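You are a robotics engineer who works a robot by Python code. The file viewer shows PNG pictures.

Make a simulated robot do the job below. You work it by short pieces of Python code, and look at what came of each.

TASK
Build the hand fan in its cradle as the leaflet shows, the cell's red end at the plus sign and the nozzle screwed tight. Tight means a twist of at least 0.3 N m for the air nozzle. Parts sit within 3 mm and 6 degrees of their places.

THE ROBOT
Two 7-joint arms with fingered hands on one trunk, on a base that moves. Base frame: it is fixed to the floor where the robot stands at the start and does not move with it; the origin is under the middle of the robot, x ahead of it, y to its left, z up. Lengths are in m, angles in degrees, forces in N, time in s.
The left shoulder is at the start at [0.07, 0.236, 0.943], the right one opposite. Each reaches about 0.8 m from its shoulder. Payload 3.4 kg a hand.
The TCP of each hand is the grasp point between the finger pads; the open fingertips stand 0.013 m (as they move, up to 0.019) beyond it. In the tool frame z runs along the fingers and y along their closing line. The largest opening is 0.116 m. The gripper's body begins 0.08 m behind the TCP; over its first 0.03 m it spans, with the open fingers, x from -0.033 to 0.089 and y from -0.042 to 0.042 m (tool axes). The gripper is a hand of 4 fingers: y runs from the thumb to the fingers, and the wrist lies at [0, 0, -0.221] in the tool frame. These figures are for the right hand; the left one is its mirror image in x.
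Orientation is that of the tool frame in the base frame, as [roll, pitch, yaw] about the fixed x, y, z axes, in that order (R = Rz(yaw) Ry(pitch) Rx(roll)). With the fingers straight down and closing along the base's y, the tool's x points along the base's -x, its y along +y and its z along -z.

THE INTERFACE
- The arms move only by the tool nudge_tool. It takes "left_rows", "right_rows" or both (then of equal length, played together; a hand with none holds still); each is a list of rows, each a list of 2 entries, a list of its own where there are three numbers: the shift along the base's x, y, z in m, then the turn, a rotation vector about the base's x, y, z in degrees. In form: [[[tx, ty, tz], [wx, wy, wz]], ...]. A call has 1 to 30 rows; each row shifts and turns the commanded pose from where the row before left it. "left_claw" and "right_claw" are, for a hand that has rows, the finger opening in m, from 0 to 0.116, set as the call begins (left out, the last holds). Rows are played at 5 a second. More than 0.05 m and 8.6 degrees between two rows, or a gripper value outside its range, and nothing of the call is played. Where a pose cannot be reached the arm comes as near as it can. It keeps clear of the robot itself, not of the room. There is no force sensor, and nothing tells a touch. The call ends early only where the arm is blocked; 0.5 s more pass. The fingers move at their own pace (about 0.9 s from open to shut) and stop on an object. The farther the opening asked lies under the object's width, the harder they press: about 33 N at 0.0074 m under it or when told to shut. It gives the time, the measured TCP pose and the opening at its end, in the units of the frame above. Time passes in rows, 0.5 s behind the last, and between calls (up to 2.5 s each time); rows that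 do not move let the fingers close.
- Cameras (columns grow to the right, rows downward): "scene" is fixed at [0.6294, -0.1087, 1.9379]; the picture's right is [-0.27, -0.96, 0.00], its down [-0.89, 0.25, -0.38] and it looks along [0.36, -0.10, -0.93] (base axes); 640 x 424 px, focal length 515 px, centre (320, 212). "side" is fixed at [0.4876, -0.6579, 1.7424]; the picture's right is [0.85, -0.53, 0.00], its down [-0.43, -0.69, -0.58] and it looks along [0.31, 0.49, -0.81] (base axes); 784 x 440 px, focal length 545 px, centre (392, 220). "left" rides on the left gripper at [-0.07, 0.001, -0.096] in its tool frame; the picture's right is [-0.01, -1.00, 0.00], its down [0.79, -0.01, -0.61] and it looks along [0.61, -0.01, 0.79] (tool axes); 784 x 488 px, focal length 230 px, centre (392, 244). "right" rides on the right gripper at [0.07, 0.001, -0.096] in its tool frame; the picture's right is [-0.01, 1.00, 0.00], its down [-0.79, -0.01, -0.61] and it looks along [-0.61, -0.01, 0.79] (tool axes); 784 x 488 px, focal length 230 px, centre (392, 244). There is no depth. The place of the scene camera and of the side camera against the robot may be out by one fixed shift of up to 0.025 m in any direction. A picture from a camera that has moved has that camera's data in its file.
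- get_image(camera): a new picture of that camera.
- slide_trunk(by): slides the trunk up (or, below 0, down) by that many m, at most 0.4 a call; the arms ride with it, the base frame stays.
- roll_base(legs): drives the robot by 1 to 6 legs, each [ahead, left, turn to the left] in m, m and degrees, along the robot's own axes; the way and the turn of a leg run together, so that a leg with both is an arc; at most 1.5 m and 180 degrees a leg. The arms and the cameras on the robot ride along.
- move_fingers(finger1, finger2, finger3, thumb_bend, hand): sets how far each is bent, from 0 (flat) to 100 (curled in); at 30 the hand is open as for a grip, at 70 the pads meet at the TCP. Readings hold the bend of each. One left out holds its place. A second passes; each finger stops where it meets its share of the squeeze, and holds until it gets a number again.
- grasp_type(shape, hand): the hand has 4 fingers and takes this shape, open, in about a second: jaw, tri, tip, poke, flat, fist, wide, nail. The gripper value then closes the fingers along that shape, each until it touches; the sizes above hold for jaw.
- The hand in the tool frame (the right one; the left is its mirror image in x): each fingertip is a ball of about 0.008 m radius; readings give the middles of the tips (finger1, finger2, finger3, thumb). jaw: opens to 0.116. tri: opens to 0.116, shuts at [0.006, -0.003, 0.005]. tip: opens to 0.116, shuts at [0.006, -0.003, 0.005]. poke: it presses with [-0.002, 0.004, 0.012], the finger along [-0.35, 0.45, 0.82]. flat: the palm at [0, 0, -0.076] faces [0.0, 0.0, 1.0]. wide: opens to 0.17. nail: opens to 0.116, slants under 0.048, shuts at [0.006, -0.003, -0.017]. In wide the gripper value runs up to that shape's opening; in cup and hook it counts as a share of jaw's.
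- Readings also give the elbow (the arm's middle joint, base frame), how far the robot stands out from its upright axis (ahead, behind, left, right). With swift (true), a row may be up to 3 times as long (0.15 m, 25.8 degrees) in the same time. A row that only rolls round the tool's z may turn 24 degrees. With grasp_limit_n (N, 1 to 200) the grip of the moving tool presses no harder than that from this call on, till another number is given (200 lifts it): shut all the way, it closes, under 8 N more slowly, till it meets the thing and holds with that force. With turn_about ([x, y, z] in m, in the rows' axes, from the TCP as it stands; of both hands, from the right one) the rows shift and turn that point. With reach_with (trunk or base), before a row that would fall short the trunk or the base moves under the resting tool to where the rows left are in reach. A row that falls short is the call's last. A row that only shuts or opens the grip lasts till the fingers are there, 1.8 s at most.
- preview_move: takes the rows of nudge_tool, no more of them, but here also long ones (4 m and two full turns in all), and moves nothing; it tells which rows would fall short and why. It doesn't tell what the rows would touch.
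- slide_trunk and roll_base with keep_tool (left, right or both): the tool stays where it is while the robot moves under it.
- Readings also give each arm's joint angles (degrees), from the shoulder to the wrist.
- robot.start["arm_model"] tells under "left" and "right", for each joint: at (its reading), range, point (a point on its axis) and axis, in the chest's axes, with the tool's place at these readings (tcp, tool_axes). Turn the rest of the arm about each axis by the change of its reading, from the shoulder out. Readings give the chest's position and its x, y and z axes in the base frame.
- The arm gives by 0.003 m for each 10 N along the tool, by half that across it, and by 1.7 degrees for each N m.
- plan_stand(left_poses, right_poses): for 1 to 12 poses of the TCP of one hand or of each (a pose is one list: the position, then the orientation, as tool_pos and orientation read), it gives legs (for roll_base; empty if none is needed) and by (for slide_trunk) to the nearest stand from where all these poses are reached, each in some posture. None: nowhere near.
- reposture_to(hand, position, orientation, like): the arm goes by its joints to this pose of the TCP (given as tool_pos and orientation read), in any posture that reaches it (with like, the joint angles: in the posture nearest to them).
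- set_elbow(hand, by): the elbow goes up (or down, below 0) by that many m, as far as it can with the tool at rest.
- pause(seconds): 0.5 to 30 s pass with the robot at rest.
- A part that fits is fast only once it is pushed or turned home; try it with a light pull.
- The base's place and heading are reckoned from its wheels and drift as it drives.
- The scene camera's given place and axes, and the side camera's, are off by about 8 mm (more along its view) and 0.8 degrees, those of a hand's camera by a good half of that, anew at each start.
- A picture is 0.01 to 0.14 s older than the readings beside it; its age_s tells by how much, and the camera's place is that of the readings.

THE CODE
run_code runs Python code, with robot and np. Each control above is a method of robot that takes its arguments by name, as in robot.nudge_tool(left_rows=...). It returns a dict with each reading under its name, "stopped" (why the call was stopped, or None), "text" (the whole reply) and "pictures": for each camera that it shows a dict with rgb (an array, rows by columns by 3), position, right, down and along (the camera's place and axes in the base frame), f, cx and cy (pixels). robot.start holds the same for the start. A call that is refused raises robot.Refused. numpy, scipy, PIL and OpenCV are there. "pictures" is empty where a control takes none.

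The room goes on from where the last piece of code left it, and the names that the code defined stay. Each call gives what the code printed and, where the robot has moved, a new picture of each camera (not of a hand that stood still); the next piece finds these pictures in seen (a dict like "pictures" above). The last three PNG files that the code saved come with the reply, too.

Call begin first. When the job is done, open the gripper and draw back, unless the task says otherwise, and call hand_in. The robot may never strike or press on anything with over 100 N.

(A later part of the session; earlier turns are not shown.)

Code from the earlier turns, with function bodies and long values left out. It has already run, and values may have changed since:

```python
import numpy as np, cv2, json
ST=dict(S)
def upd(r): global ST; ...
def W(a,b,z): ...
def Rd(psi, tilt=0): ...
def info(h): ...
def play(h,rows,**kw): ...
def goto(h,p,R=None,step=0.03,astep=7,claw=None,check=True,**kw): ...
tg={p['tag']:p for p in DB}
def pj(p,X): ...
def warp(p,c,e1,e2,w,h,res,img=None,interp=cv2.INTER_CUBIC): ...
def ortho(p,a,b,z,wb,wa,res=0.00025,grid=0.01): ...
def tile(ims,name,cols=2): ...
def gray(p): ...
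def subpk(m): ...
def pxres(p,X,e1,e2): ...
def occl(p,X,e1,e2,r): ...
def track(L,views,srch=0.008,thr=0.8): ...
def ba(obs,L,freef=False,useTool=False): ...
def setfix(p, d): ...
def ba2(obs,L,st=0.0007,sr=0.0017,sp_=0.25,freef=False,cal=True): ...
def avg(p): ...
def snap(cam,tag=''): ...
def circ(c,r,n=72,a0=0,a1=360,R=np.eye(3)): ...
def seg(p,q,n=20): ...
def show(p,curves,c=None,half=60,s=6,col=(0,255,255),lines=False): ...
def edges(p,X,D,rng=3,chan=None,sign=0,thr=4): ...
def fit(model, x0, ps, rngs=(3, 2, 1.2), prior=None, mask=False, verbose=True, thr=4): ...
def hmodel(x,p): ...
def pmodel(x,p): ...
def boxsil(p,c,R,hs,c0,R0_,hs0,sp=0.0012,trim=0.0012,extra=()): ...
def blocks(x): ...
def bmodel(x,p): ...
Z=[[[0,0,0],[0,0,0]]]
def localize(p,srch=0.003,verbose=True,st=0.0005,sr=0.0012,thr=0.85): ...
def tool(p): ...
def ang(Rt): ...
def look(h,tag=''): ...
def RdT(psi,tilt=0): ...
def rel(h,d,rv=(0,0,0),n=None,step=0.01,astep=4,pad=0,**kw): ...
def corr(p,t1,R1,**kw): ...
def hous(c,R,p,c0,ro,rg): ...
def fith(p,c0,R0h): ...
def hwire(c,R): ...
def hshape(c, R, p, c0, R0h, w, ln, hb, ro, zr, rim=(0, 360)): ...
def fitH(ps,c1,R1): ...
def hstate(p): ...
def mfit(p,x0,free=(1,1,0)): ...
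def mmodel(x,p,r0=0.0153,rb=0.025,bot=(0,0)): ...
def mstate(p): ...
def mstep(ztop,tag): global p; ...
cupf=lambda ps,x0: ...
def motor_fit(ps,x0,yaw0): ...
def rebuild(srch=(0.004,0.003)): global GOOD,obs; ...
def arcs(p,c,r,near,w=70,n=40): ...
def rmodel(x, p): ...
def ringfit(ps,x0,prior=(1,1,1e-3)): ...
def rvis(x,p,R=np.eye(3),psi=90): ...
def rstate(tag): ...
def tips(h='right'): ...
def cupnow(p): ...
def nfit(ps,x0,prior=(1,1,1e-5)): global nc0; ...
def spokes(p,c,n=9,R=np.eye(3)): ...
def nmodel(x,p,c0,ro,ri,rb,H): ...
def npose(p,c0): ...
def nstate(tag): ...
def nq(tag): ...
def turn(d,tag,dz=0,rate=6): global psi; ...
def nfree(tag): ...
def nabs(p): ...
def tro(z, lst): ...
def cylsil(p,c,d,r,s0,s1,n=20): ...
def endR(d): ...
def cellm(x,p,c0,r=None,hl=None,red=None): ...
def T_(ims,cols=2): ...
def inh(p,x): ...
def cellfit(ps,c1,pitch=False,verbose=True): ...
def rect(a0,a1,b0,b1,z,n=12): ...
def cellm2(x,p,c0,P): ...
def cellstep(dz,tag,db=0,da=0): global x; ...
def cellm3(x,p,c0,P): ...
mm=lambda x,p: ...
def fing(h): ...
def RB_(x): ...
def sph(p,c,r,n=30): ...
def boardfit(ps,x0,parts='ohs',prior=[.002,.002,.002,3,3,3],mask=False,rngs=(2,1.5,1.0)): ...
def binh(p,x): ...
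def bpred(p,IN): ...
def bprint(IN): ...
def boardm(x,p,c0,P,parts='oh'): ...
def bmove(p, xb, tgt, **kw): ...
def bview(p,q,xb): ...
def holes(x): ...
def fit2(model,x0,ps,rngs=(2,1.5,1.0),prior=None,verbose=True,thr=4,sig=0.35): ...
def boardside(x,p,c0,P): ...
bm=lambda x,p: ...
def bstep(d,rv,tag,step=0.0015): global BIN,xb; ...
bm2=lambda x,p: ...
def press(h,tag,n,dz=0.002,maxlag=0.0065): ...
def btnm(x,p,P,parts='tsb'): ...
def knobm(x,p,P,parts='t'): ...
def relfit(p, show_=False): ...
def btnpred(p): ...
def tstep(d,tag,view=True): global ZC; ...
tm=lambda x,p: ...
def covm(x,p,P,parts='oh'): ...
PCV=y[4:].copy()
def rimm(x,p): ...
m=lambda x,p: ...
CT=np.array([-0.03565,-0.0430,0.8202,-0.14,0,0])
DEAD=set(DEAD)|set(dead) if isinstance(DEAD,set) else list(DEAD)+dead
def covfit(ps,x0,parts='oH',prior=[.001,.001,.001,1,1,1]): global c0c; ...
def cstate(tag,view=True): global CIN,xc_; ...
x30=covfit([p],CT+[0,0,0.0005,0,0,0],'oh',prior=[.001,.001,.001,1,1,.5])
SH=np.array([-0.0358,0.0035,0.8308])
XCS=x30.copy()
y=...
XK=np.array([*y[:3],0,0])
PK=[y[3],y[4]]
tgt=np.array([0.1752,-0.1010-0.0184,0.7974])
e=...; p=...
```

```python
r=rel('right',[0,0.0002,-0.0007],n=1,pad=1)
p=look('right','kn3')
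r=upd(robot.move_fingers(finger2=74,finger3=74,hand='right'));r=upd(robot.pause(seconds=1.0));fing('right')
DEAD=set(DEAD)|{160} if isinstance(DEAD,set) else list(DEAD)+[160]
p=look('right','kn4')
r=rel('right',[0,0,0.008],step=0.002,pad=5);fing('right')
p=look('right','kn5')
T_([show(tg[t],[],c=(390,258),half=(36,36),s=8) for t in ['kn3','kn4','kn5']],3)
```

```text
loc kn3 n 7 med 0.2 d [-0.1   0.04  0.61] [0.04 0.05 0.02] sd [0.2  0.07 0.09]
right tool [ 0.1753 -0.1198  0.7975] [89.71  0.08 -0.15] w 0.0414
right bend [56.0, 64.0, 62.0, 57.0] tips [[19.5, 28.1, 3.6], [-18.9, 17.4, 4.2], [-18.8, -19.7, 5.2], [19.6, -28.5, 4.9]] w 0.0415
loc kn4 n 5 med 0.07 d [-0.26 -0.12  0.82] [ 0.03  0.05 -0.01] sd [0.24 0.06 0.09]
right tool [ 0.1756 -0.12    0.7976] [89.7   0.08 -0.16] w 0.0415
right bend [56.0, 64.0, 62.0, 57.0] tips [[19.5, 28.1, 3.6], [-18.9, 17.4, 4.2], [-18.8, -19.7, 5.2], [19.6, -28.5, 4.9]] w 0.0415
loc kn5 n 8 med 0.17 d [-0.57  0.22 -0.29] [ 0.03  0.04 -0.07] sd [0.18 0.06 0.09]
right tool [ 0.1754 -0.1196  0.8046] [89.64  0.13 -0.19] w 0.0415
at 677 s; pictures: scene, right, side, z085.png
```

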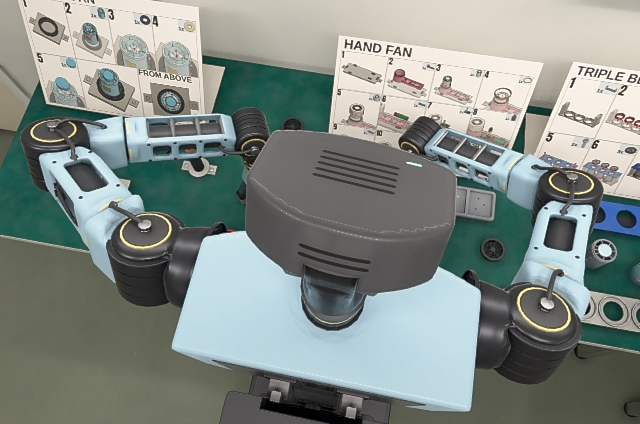

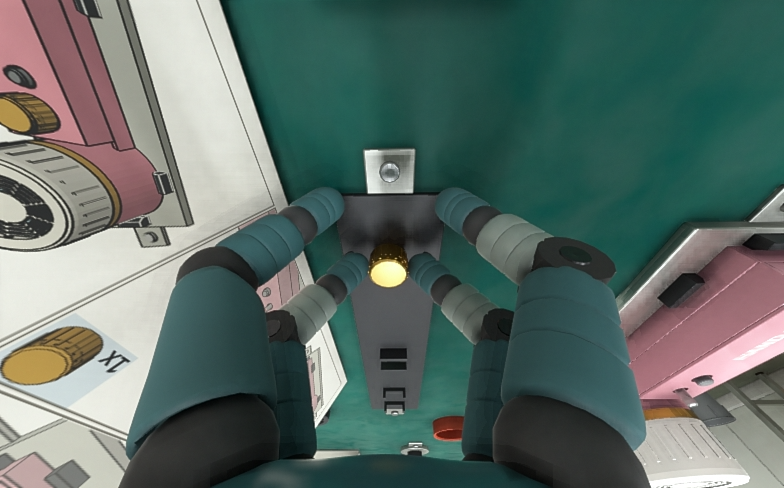

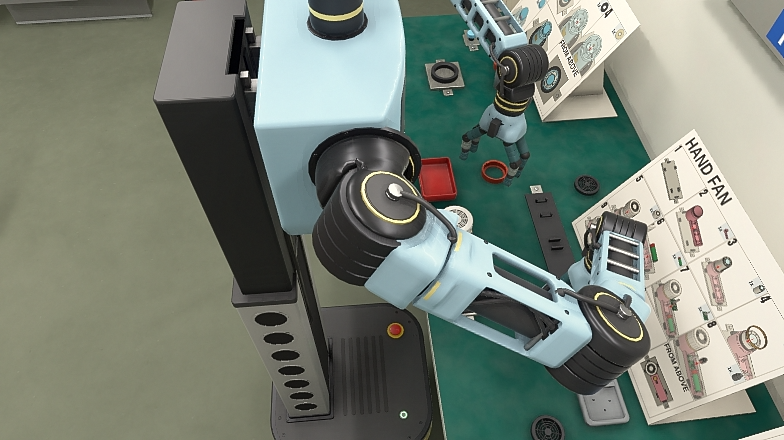

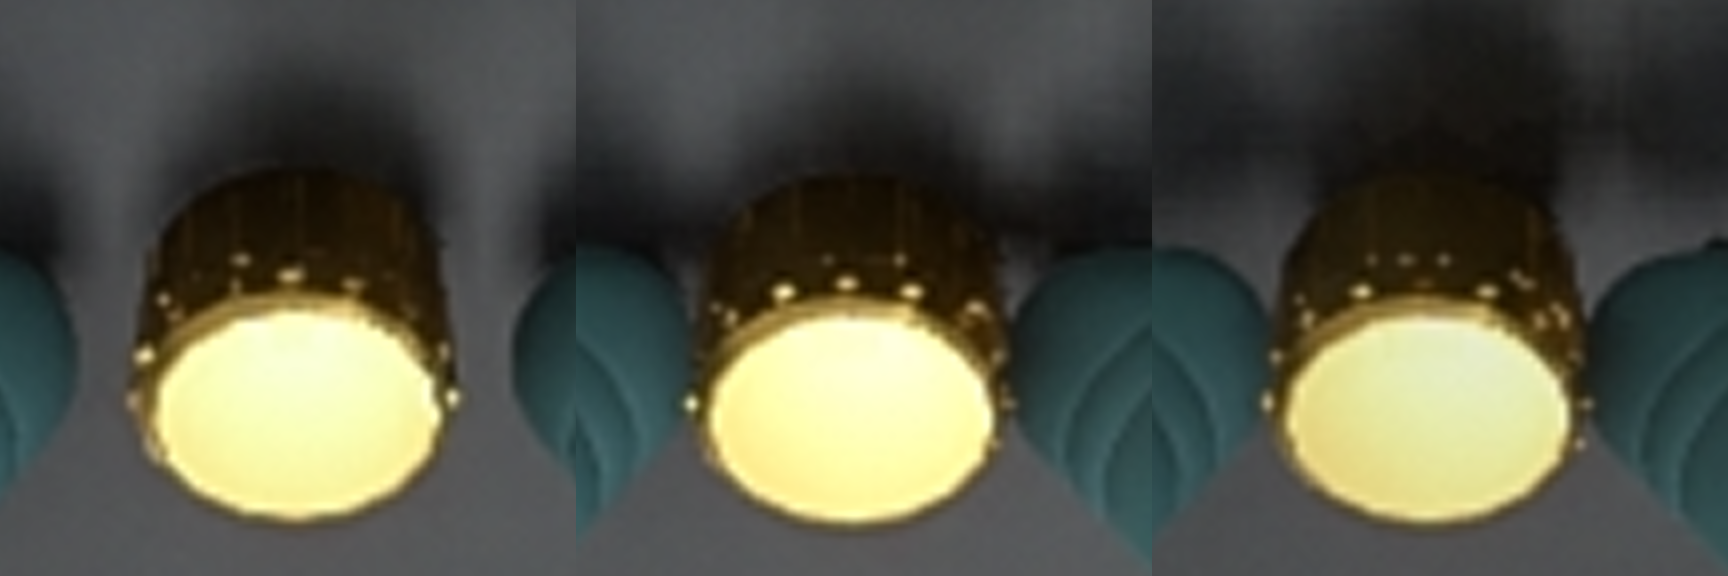

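```python
p=tg['kn4'];c0k=XK[:3].copy()
x=fit2(lambda x,p:knobm([*x,0,0],p,PK,'Tnb'),XK[:3]+[0.0012,0.0002,0],[p],prior=[.002,.002,.0001]);t,R=tool(p);KIN=R.T@(x-t);print(KIN*1e3)
p=tg['kn3'];x3=fit2(lambda x,p:knobm([*x,0,0],p,PK,'Tnb'),XK[:3],[p],prior=[.002,.002,.0001])
r=rel('right',[0,0,0.046],step=0.008)
for (a,b,z) in [(0.08,-0.06,0.852),(0.0,-0.03,0.852),(-0.036,-0.022,0.852),(-0.0365,-0.016,0.852)]:
    r=goto('right',W(a,b,z),Rd(90,0),step=0.012)
    if r is None or r['stopped']: break
info('right');fing('right')
r=goto('left',W(0.075,0.06,0.87),Rd(25,-15));r=goto('left',W(0.075,-0.005,0.84),Rd(0,-20));info('left')
p=look('right','kn6');q=look('left','kn6l')
def knpred(p):
    t,R=tool(p);return np.array([*(t+R@KIN),0,0])
xk=knpred(p);c0k=xk[:3].copy();print(xk)
T_([show(p,knobm(xk,p,PK,'Tnb')+covm(XCS,p,PCV,'oH'),c=(390,240),half=(45,55),s=8),np.clip(show(q,knobm(xk,q,PK,'Tsb')+covm(XCS,q,PCV,'oH'),c=SH,half=(30,27.5),s=16)*1.3,0,255)],2)
```

```text
fit2 [ 0.1764 -0.1007  0.7963] sd [0.0002 0.0001 0.0001] n 56 med 0.214
[-19.2906  -0.6562   1.2338]
fit2 [ 0.1746 -0.101   0.7963] sd [0.0001 0.0001 0.0001] n 61 med 0.218
right T [-0.0369 -0.0154  0.8514] rot zyx [90.3  0.5 -0.5] w 0.0415 q [61.9, 17.4, -109.3, 115.0, -127.2, 79.2, 105.3] elbowT [ 0.015 -0.304  1.151]
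right bend [56.0, 64.0, 62.0, 57.0] tips [[19.5, 28.1, 3.6], [-18.9, 17.4, 4.2], [-18.8, -19.7, 5.2], [19.6, -28.5, 4.9]] w 0.0415
left T [ 0.0734 -0.0024  0.8405] rot zyx [ 0.1 20.  -0.2] w 0.0907 q [61.1, 13.5, -95.7, 77.9, -96.9, 80.2, -23.9] elbowT [0.026 0.259 1.152]
localize: too few 1
right tool [-0.0385 -0.0164  0.8512] [90.23  0.29 -0.48] w 0.0415
localize: too few 2
left tool [ 0.0729 -0.0028  0.84  ] [ 0.15 20.01 -0.16] w 0.0907
[-0.0379  0.0029  0.8499  0.      0.    ]
at 688 s; pictures: scene, right, left, side, z086.png
```

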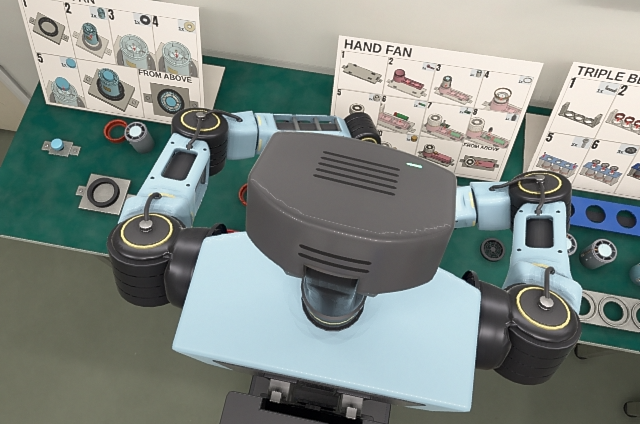

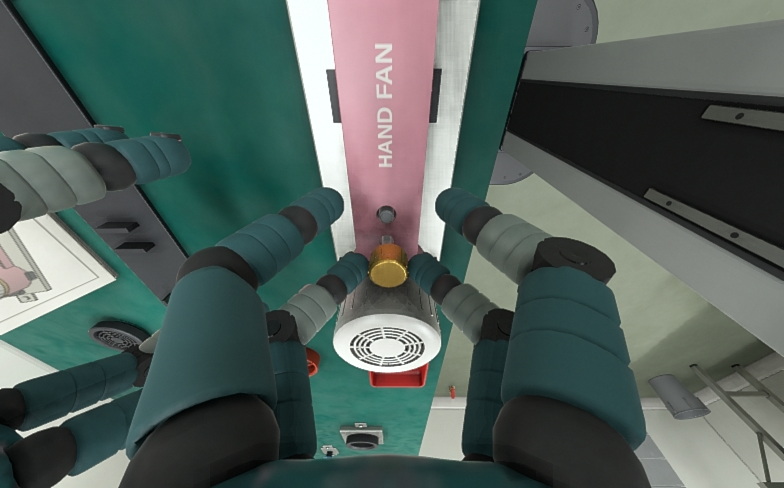

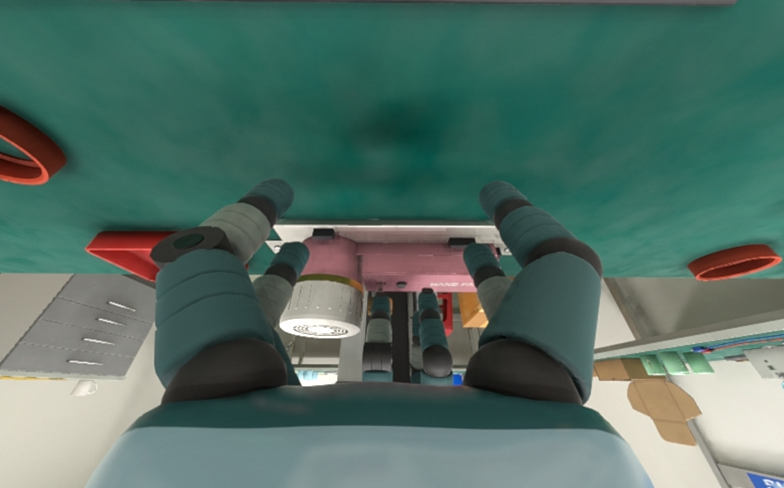

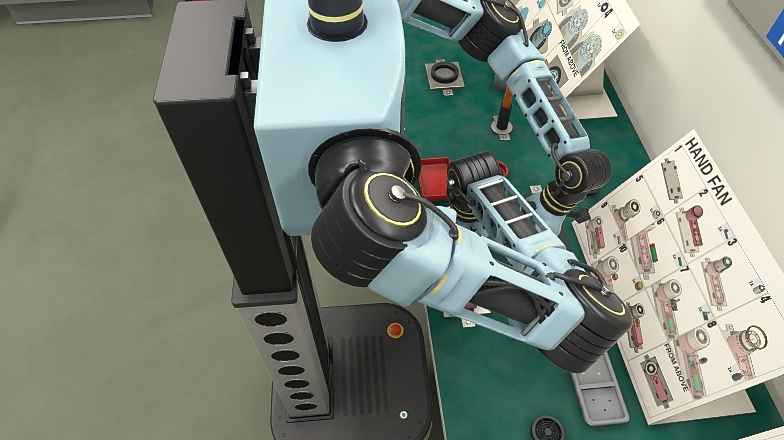

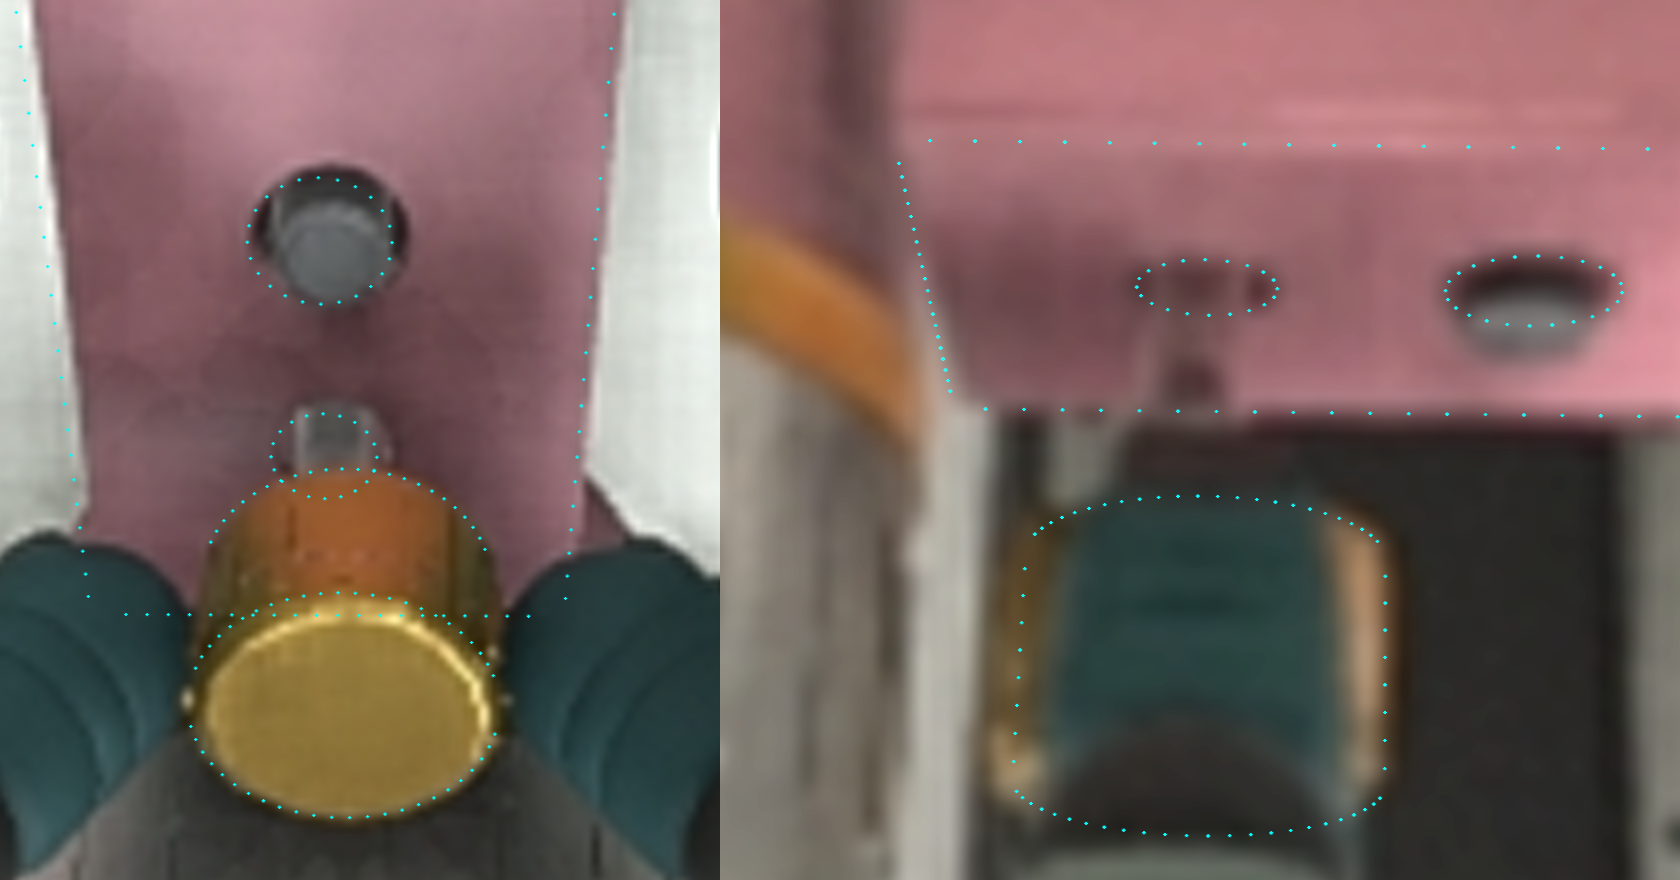

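```python
def covrel(p):
    def m(d,p):
        c=XCS[:3]+d;R=RB_(XCS);F=lambda *v:c+R@np.array(v,float)
        out=[seg(F(s*PCV[0],-0.05,0),F(s*PCV[0],0.028,0),50) for s in(1,-1)]
        out.append(circ(F(0,PCV[5],0),PCV[6],24,180+10,360-10,R))
        return out
    d=fit2(m,[0,0,0],[p],(3,2,1.2),prior=[.002,.002,.001],verbose=False)
    return d,m
for t in ['cv30','cv25']: print(t,covrel(tg[t])[0]*1e3)
D0=covrel(tg['cv30'])[0]
def kstate(tag,view=True):
    p=snap('right',tag);q=snap('left',tag+'l');d,m=covrel(p);d=d-D0
    xk=knpred(p);off=xk[:3]-[0,0,PK[1]]-d-SH;print(tag,'d',(d*1e3).round(2),'knob bottom - shaft top',(off*1e3).round(2),'bend',ST['right_bend'])
    if view: T_([show(p,knobm(xk,p,PK,'Tnb')+m(d+D0,p),c=(390,240),half=(45,55),s=8),np.clip(show(q,[],c=pj(tg['kn6l'],SH),half=(30,27.5),s=16)*1.4,0,255)],2)
    return off
off=kstate('kn7',False)
r=rel('right',[-off[0],-off[1],0.002-off[2]],[0,0,0],step=0.002,pad=1)
off=kstate('kn8')
```

```text
cv30 [-0.0208 -0.2223  0.1383]
cv25 [ 0.0083 -0.1817 -0.1817]
kn7 d [-0.84 -0.34 -1.04] knob bottom - shaft top [-1.26 -0.25  7.15] bend [56.0, 64.0, 62.0, 57.0]
kn8 d [-1.07 -0.62 -1.03] knob bottom - shaft top [0.72 0.56 3.04] bend [56.0, 64.0, 62.0, 57.0]
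at 689 s; pictures: scene, right, side, z087.png
```

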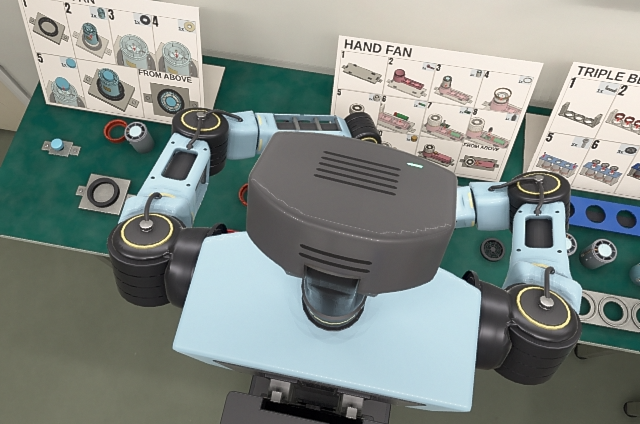

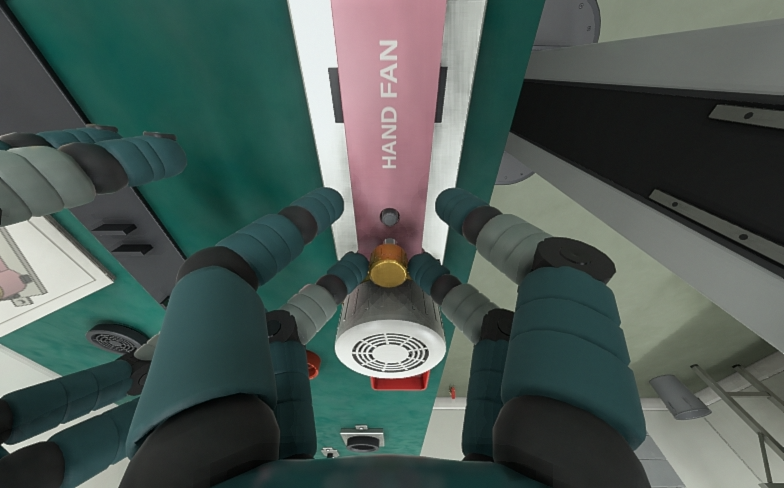

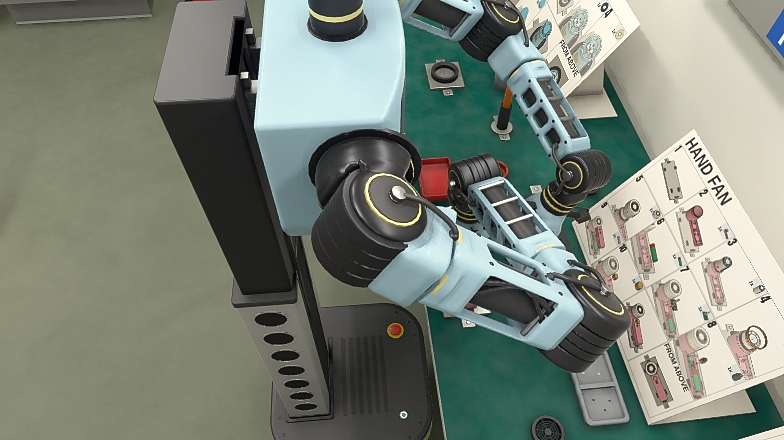

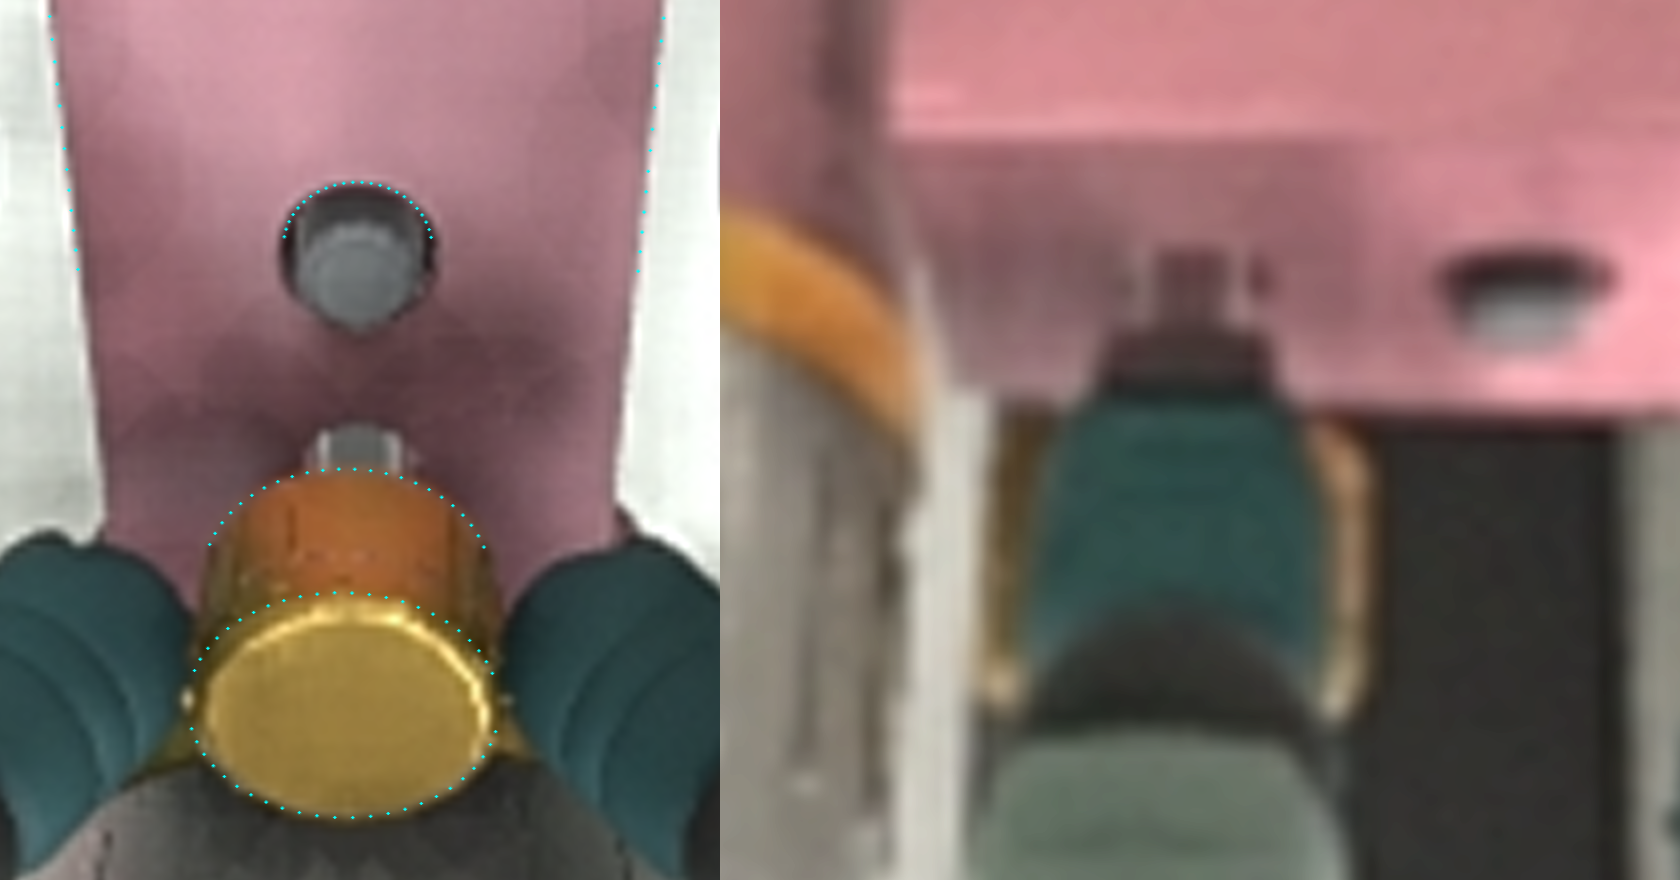

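```python
r=rel('right',[-0.0005,-0.0004,-0.0012],n=1,pad=1)
off=kstate('kn9',False)
for i in range(4):
    if abs(off[0])<0.0004 and abs(off[1])<0.0004: break
    r=rel('right',[-off[0]*0.5,-off[1]*0.5,0],n=1,pad=1);off=kstate('kn9',False)
z0=off[2]
r=rel('right',[0,0,-0.003],step=0.001,pad=1)
off=kstate('kn10');print('lag',(off[2]-z0+0.003)*1e3)
```

```text
kn9 d [ 0.19 -0.31 -0.47] knob bottom - shaft top [0.76 0.45 1.67] bend [56.0, 64.0, 62.0, 57.0]
kn9 d [ 0.17 -0.33 -0.49] knob bottom - shaft top [0.63 0.53 1.59] bend [56.0, 64.0, 62.0, 57.0]
kn9 d [ 0.17 -0.33 -0.46] knob bottom - shaft top [0.63 0.52 1.61] bend [56.0, 64.0, 62.0, 57.0]
kn9 d [ 0.16 -0.42 -1.03] knob bottom - shaft top [ 0.75 -0.6   1.34] bend [56.0, 64.0, 62.0, 57.0]
kn9 d [ 0.15  0.26 -0.87] knob bottom - shaft top [-0.26 -0.1   1.89] bend [56.0, 64.0, 62.0, 57.0]
kn10 d [-0.11 -0.13 -1.11] knob bottom - shaft top [-0.56 -0.48 -0.94] bend [56.0, 64.0, 62.0, 57.0]
lag 0.1687752882508749
at 693 s; pictures: scene, right, side, z088.png
```

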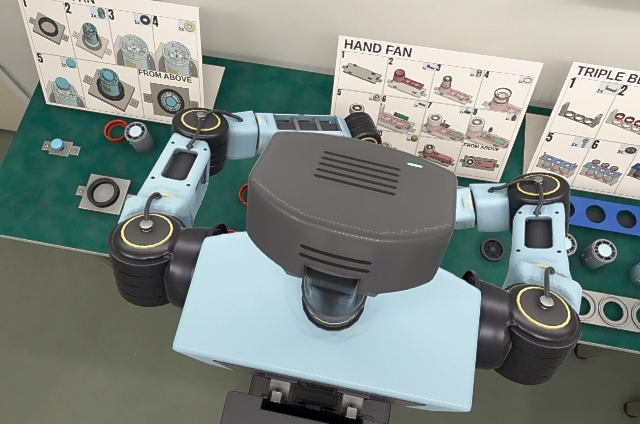

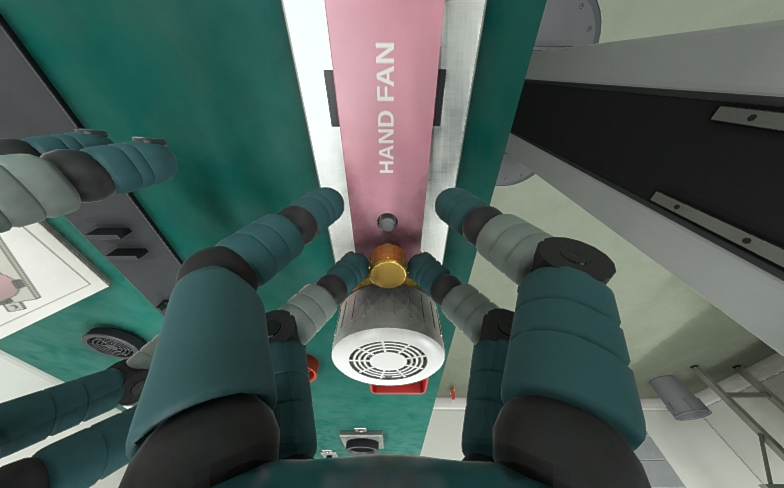

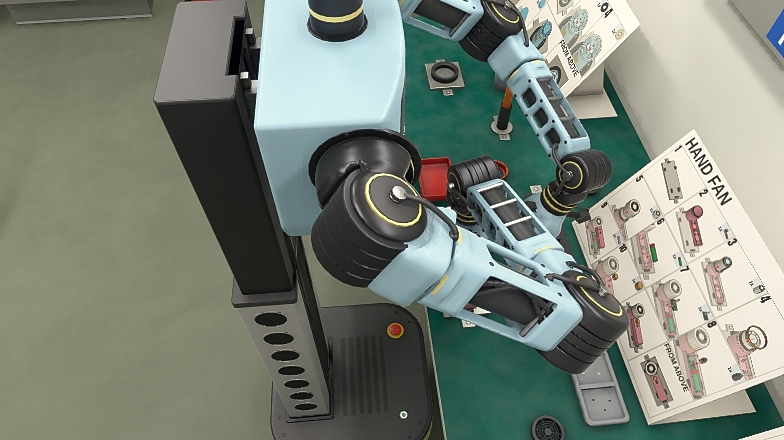

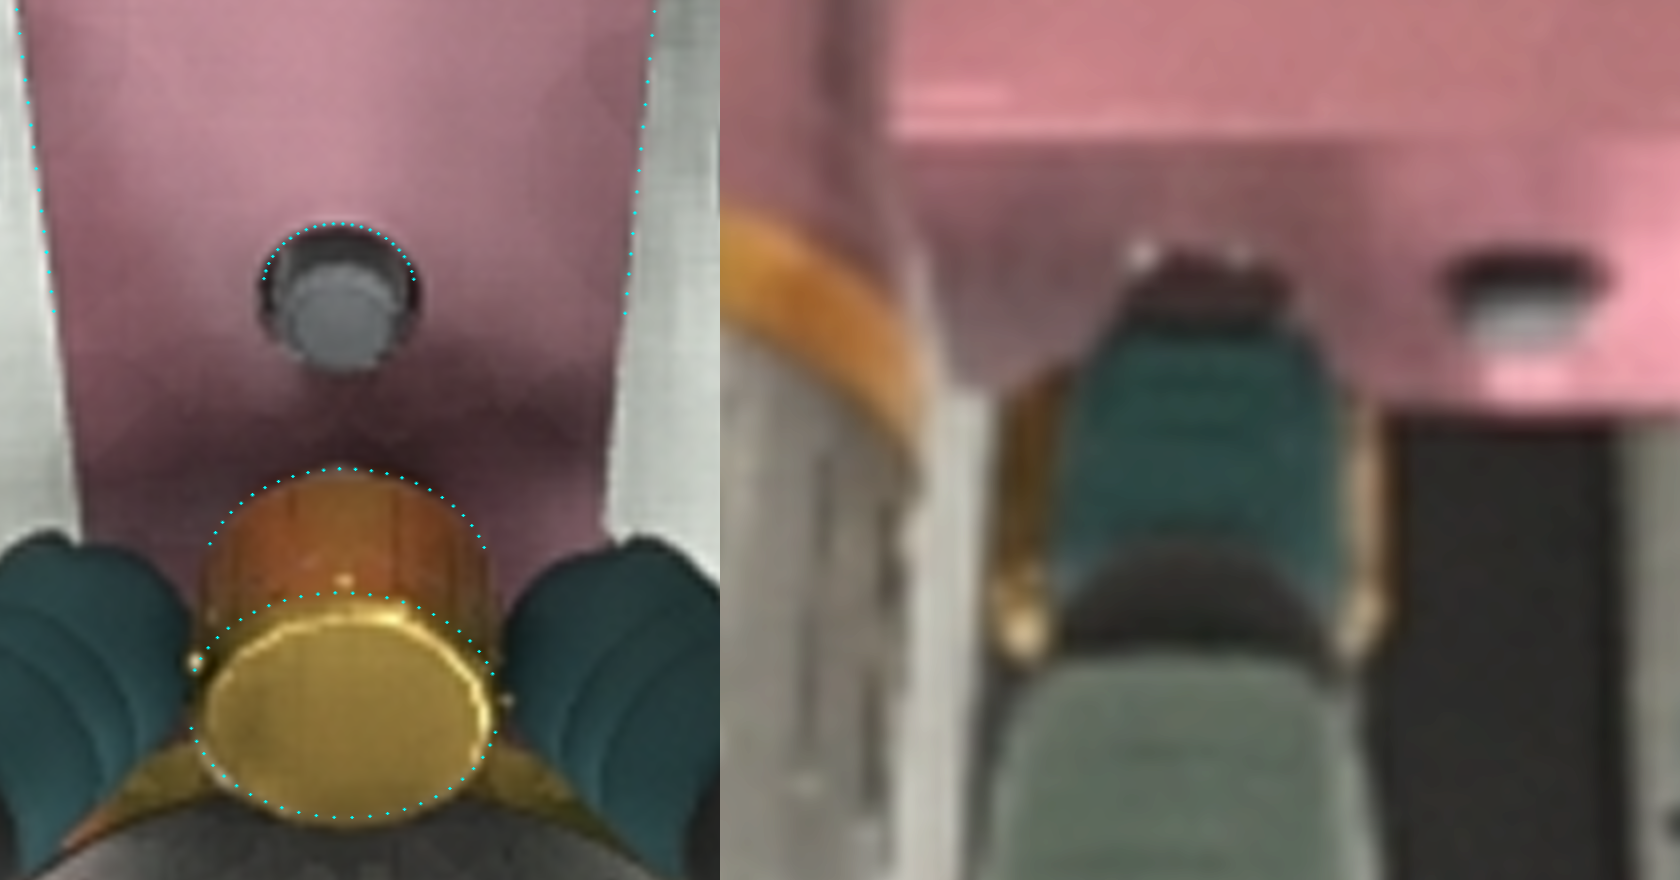

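```python
z0=off[2]
r=rel('right',[0.0004,0.0003,-0.0015],n=2,pad=1)
off=kstate('kn11',False);print('lag',(off[2]-z0+0.0015)*1e3)
r=rel('right',[0,0,-0.002],n=2,pad=1)
off=kstate('kn12');print('lag',(off[2]-z0+0.0035)*1e3)
```

```text
kn11 d [ 0.4  -0.64 -0.78] knob bottom - shaft top [-0.85 -0.16 -2.79] bend [56.0, 64.0, 62.0, 57.0]
lag -0.34150964899143504
kn12 d [-0.83 -0.31 -1.05] knob bottom - shaft top [-1.07 -0.38 -4.55] bend [56.0, 64.0, 62.0, 57.0]
lag -0.10136276669331672
at 694 s; pictures: scene, right, side, z089.png
```

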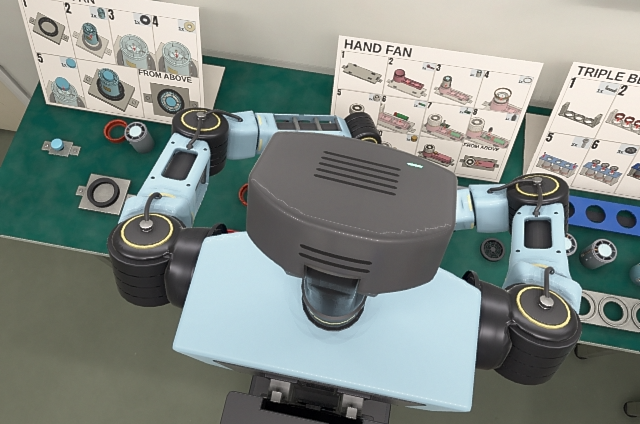

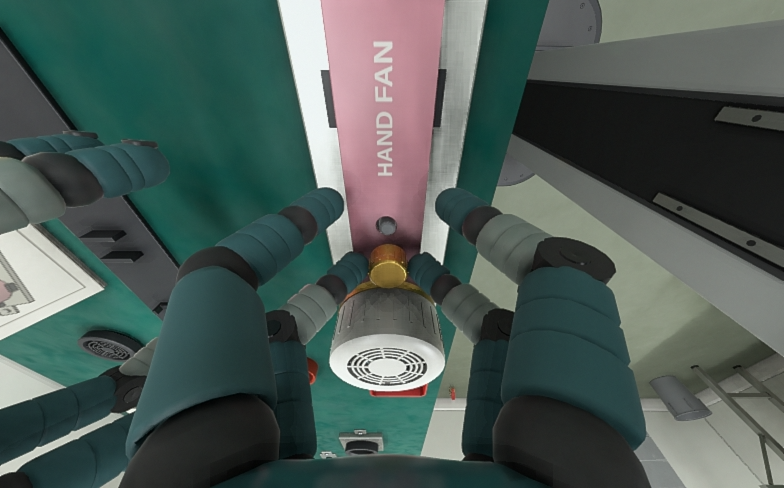

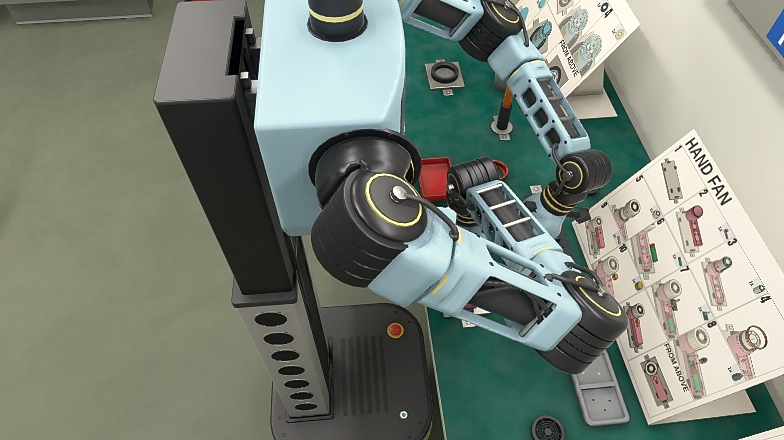

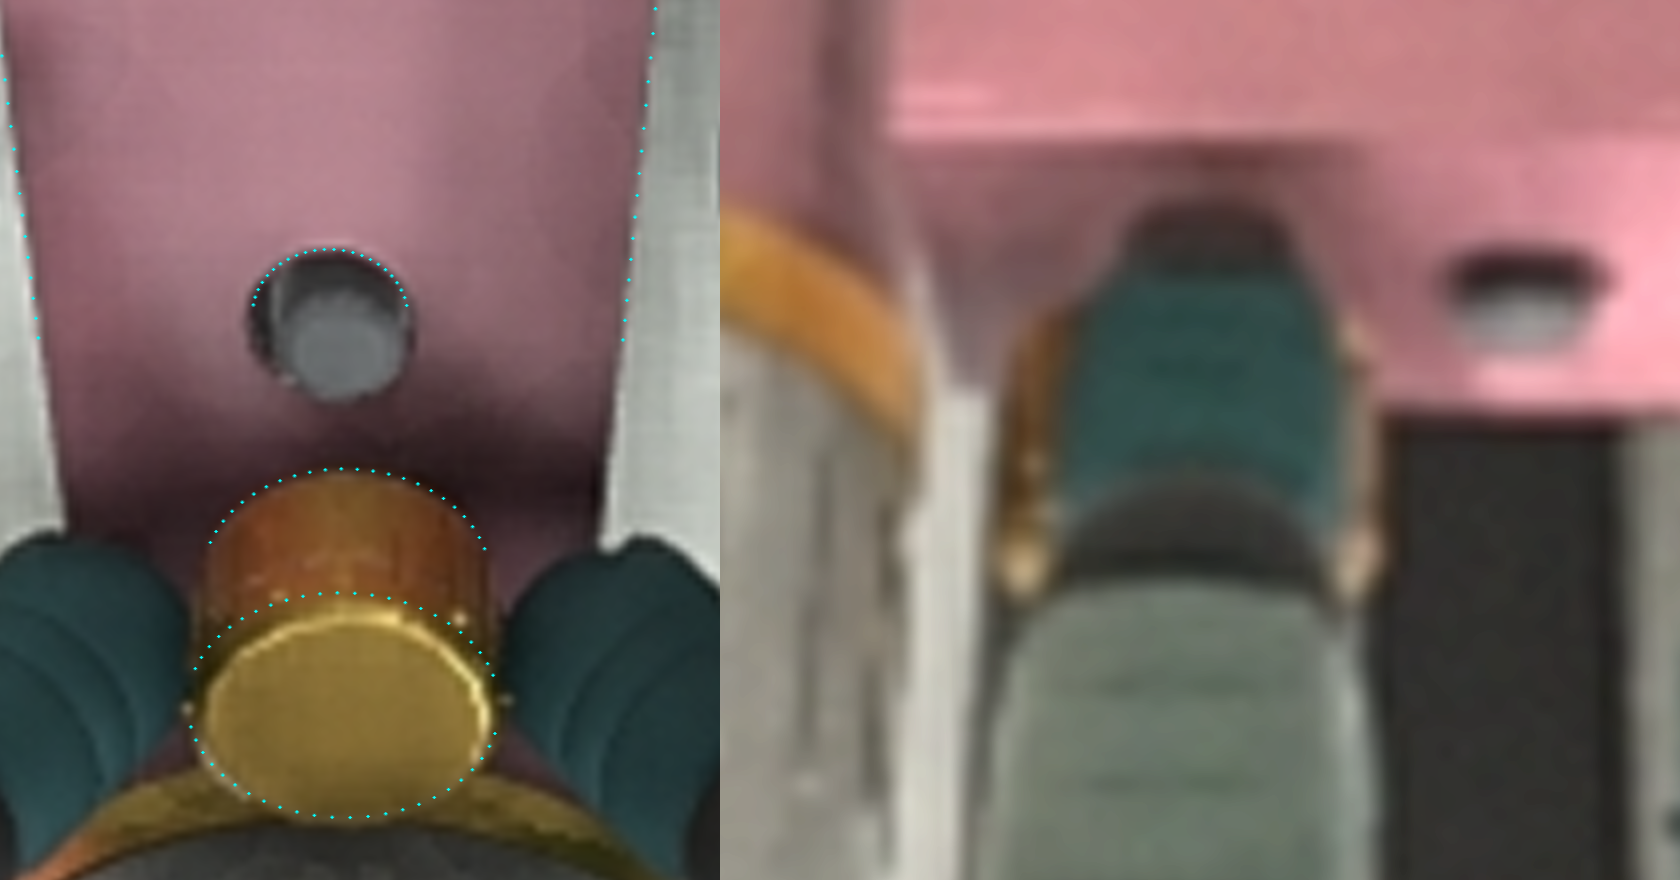

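```python
z0=off[2]
r=rel('right',[0.0008,0.0002,-0.0015],n=2,pad=1)
off=kstate('kn13',False);print('lag',(off[2]-z0+0.0015)*1e3)
r=rel('right',[0,0,-0.002],n=2,pad=1)
off=kstate('kn14');print('lag',(off[2]-z0+0.0035)*1e3)
```

```text
kn13 d [-0.46 -0.73 -0.78] knob bottom - shaft top [ 0.44 -0.35 -7.28] bend [56.0, 64.0, 62.0, 57.0]
lag -1.2329245639861055
kn14 d [ 0.12 -0.88 -0.24] knob bottom - shaft top [ 0.41 -0.63 -8.5 ] bend [56.0, 64.0, 62.0, 57.0]
lag -0.45243165433567517
at 696 s; pictures: scene, right, side, z090.png
```

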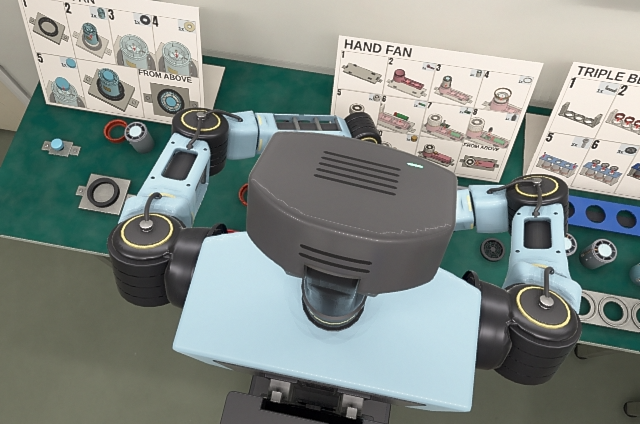

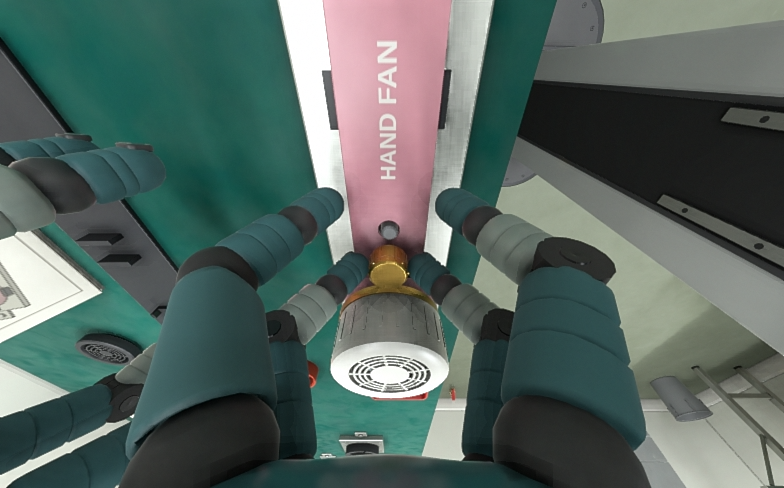

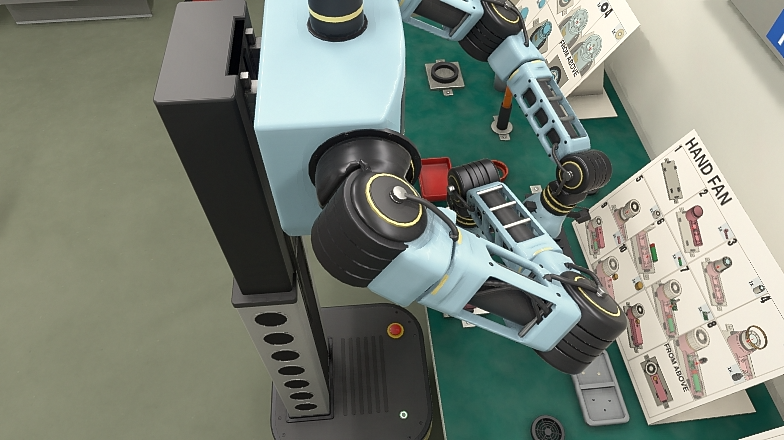

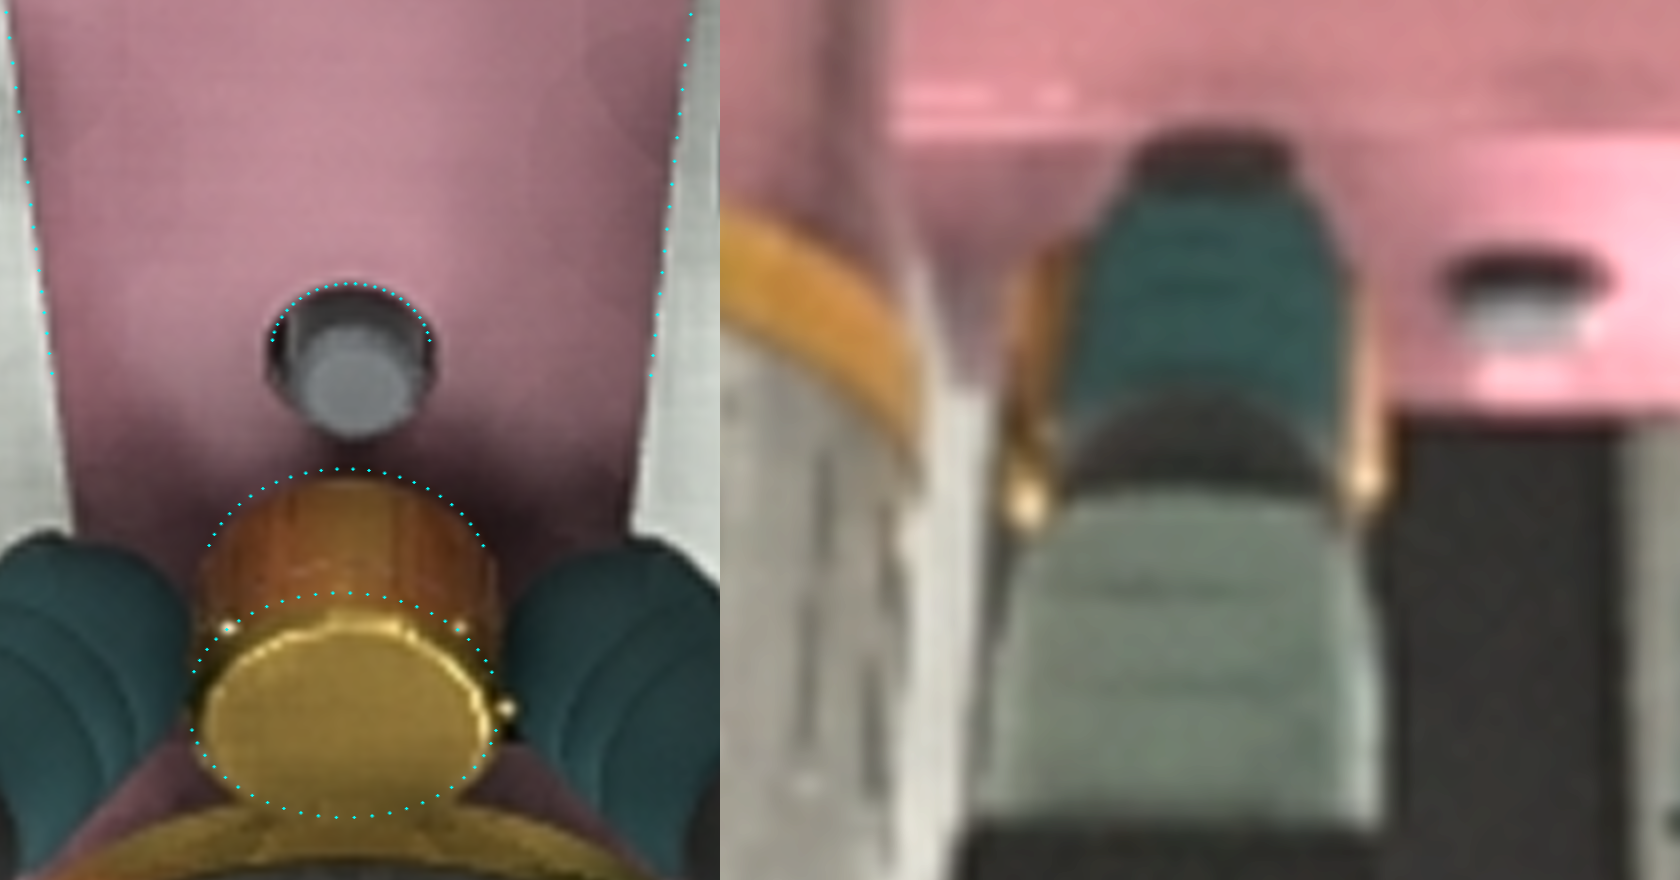

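```python
r=upd(robot.move_fingers(finger2=58,finger3=58,hand='right'));r=upd(robot.pause(seconds=0.6));fing('right')
r=rel('right',[0,0,0.022],step=0.005,pad=1)
def kmeas(tag):
    global c0k
    p=snap('right',tag);q=snap('left',tag+'l');d,m=covrel(p);d=d-D0
    c0k=np.array([-0.0358,0.0033,0.8365])+d
    x=fit2(lambda x,p:knobm([*x,0,0],p,PK,'Tnb'),c0k,[p],(3,2,1),prior=[.001,.0003,.003],verbose=False)
    print(tag,'knob top',x-d,'d',(d*1e3).round(2),'tool',tool(p)[0]-d)
    return p,q,x,d
p,q,x,d=kmeas('kn15')
T_([show(p,knobm([*x,0,0],p,PK,'Tnb'),c=(390,240),half=(45,55),s=8),np.clip(show(q,[],c=pj(tg['kn6l'],SH),half=(30,27.5),s=16)*1.4,0,255)],2)
r=play('right',Z*3,right_claw=0.0,grasp_limit_n=30);fing('right')
p=snap('right','kn16');q=snap('left','kn16l')
T_([show(p,[],c=(390,240),half=(45,55),s=8),np.clip(show(q,[],c=pj(tg['kn6l'],SH),half=(30,27.5),s=16)*1.4,0,255)],2)
```

```text
right bend [56.0, 57.0, 57.0, 57.0] tips [[19.5, 28.1, 3.6], [-19.0, 27.3, 4.4], [-20.0, -26.9, 5.1], [19.6, -28.5, 4.9]] w 0.0415
kn15 knob top [-0.0354  0.0033  0.8363] d [-0.37 -0.06 -0.81] tool [-0.0363 -0.0154  0.8578]
right bend [71.0, 71.0, 72.0, 71.0] tips [[18.9, 6.9, 4.0], [-19.6, 5.0, 3.7], [-19.2, -4.1, 4.8], [19.0, -2.0, 3.4]] w 0.0002
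at 701 s; pictures: scene, right, side, z091.png, z092.png
```

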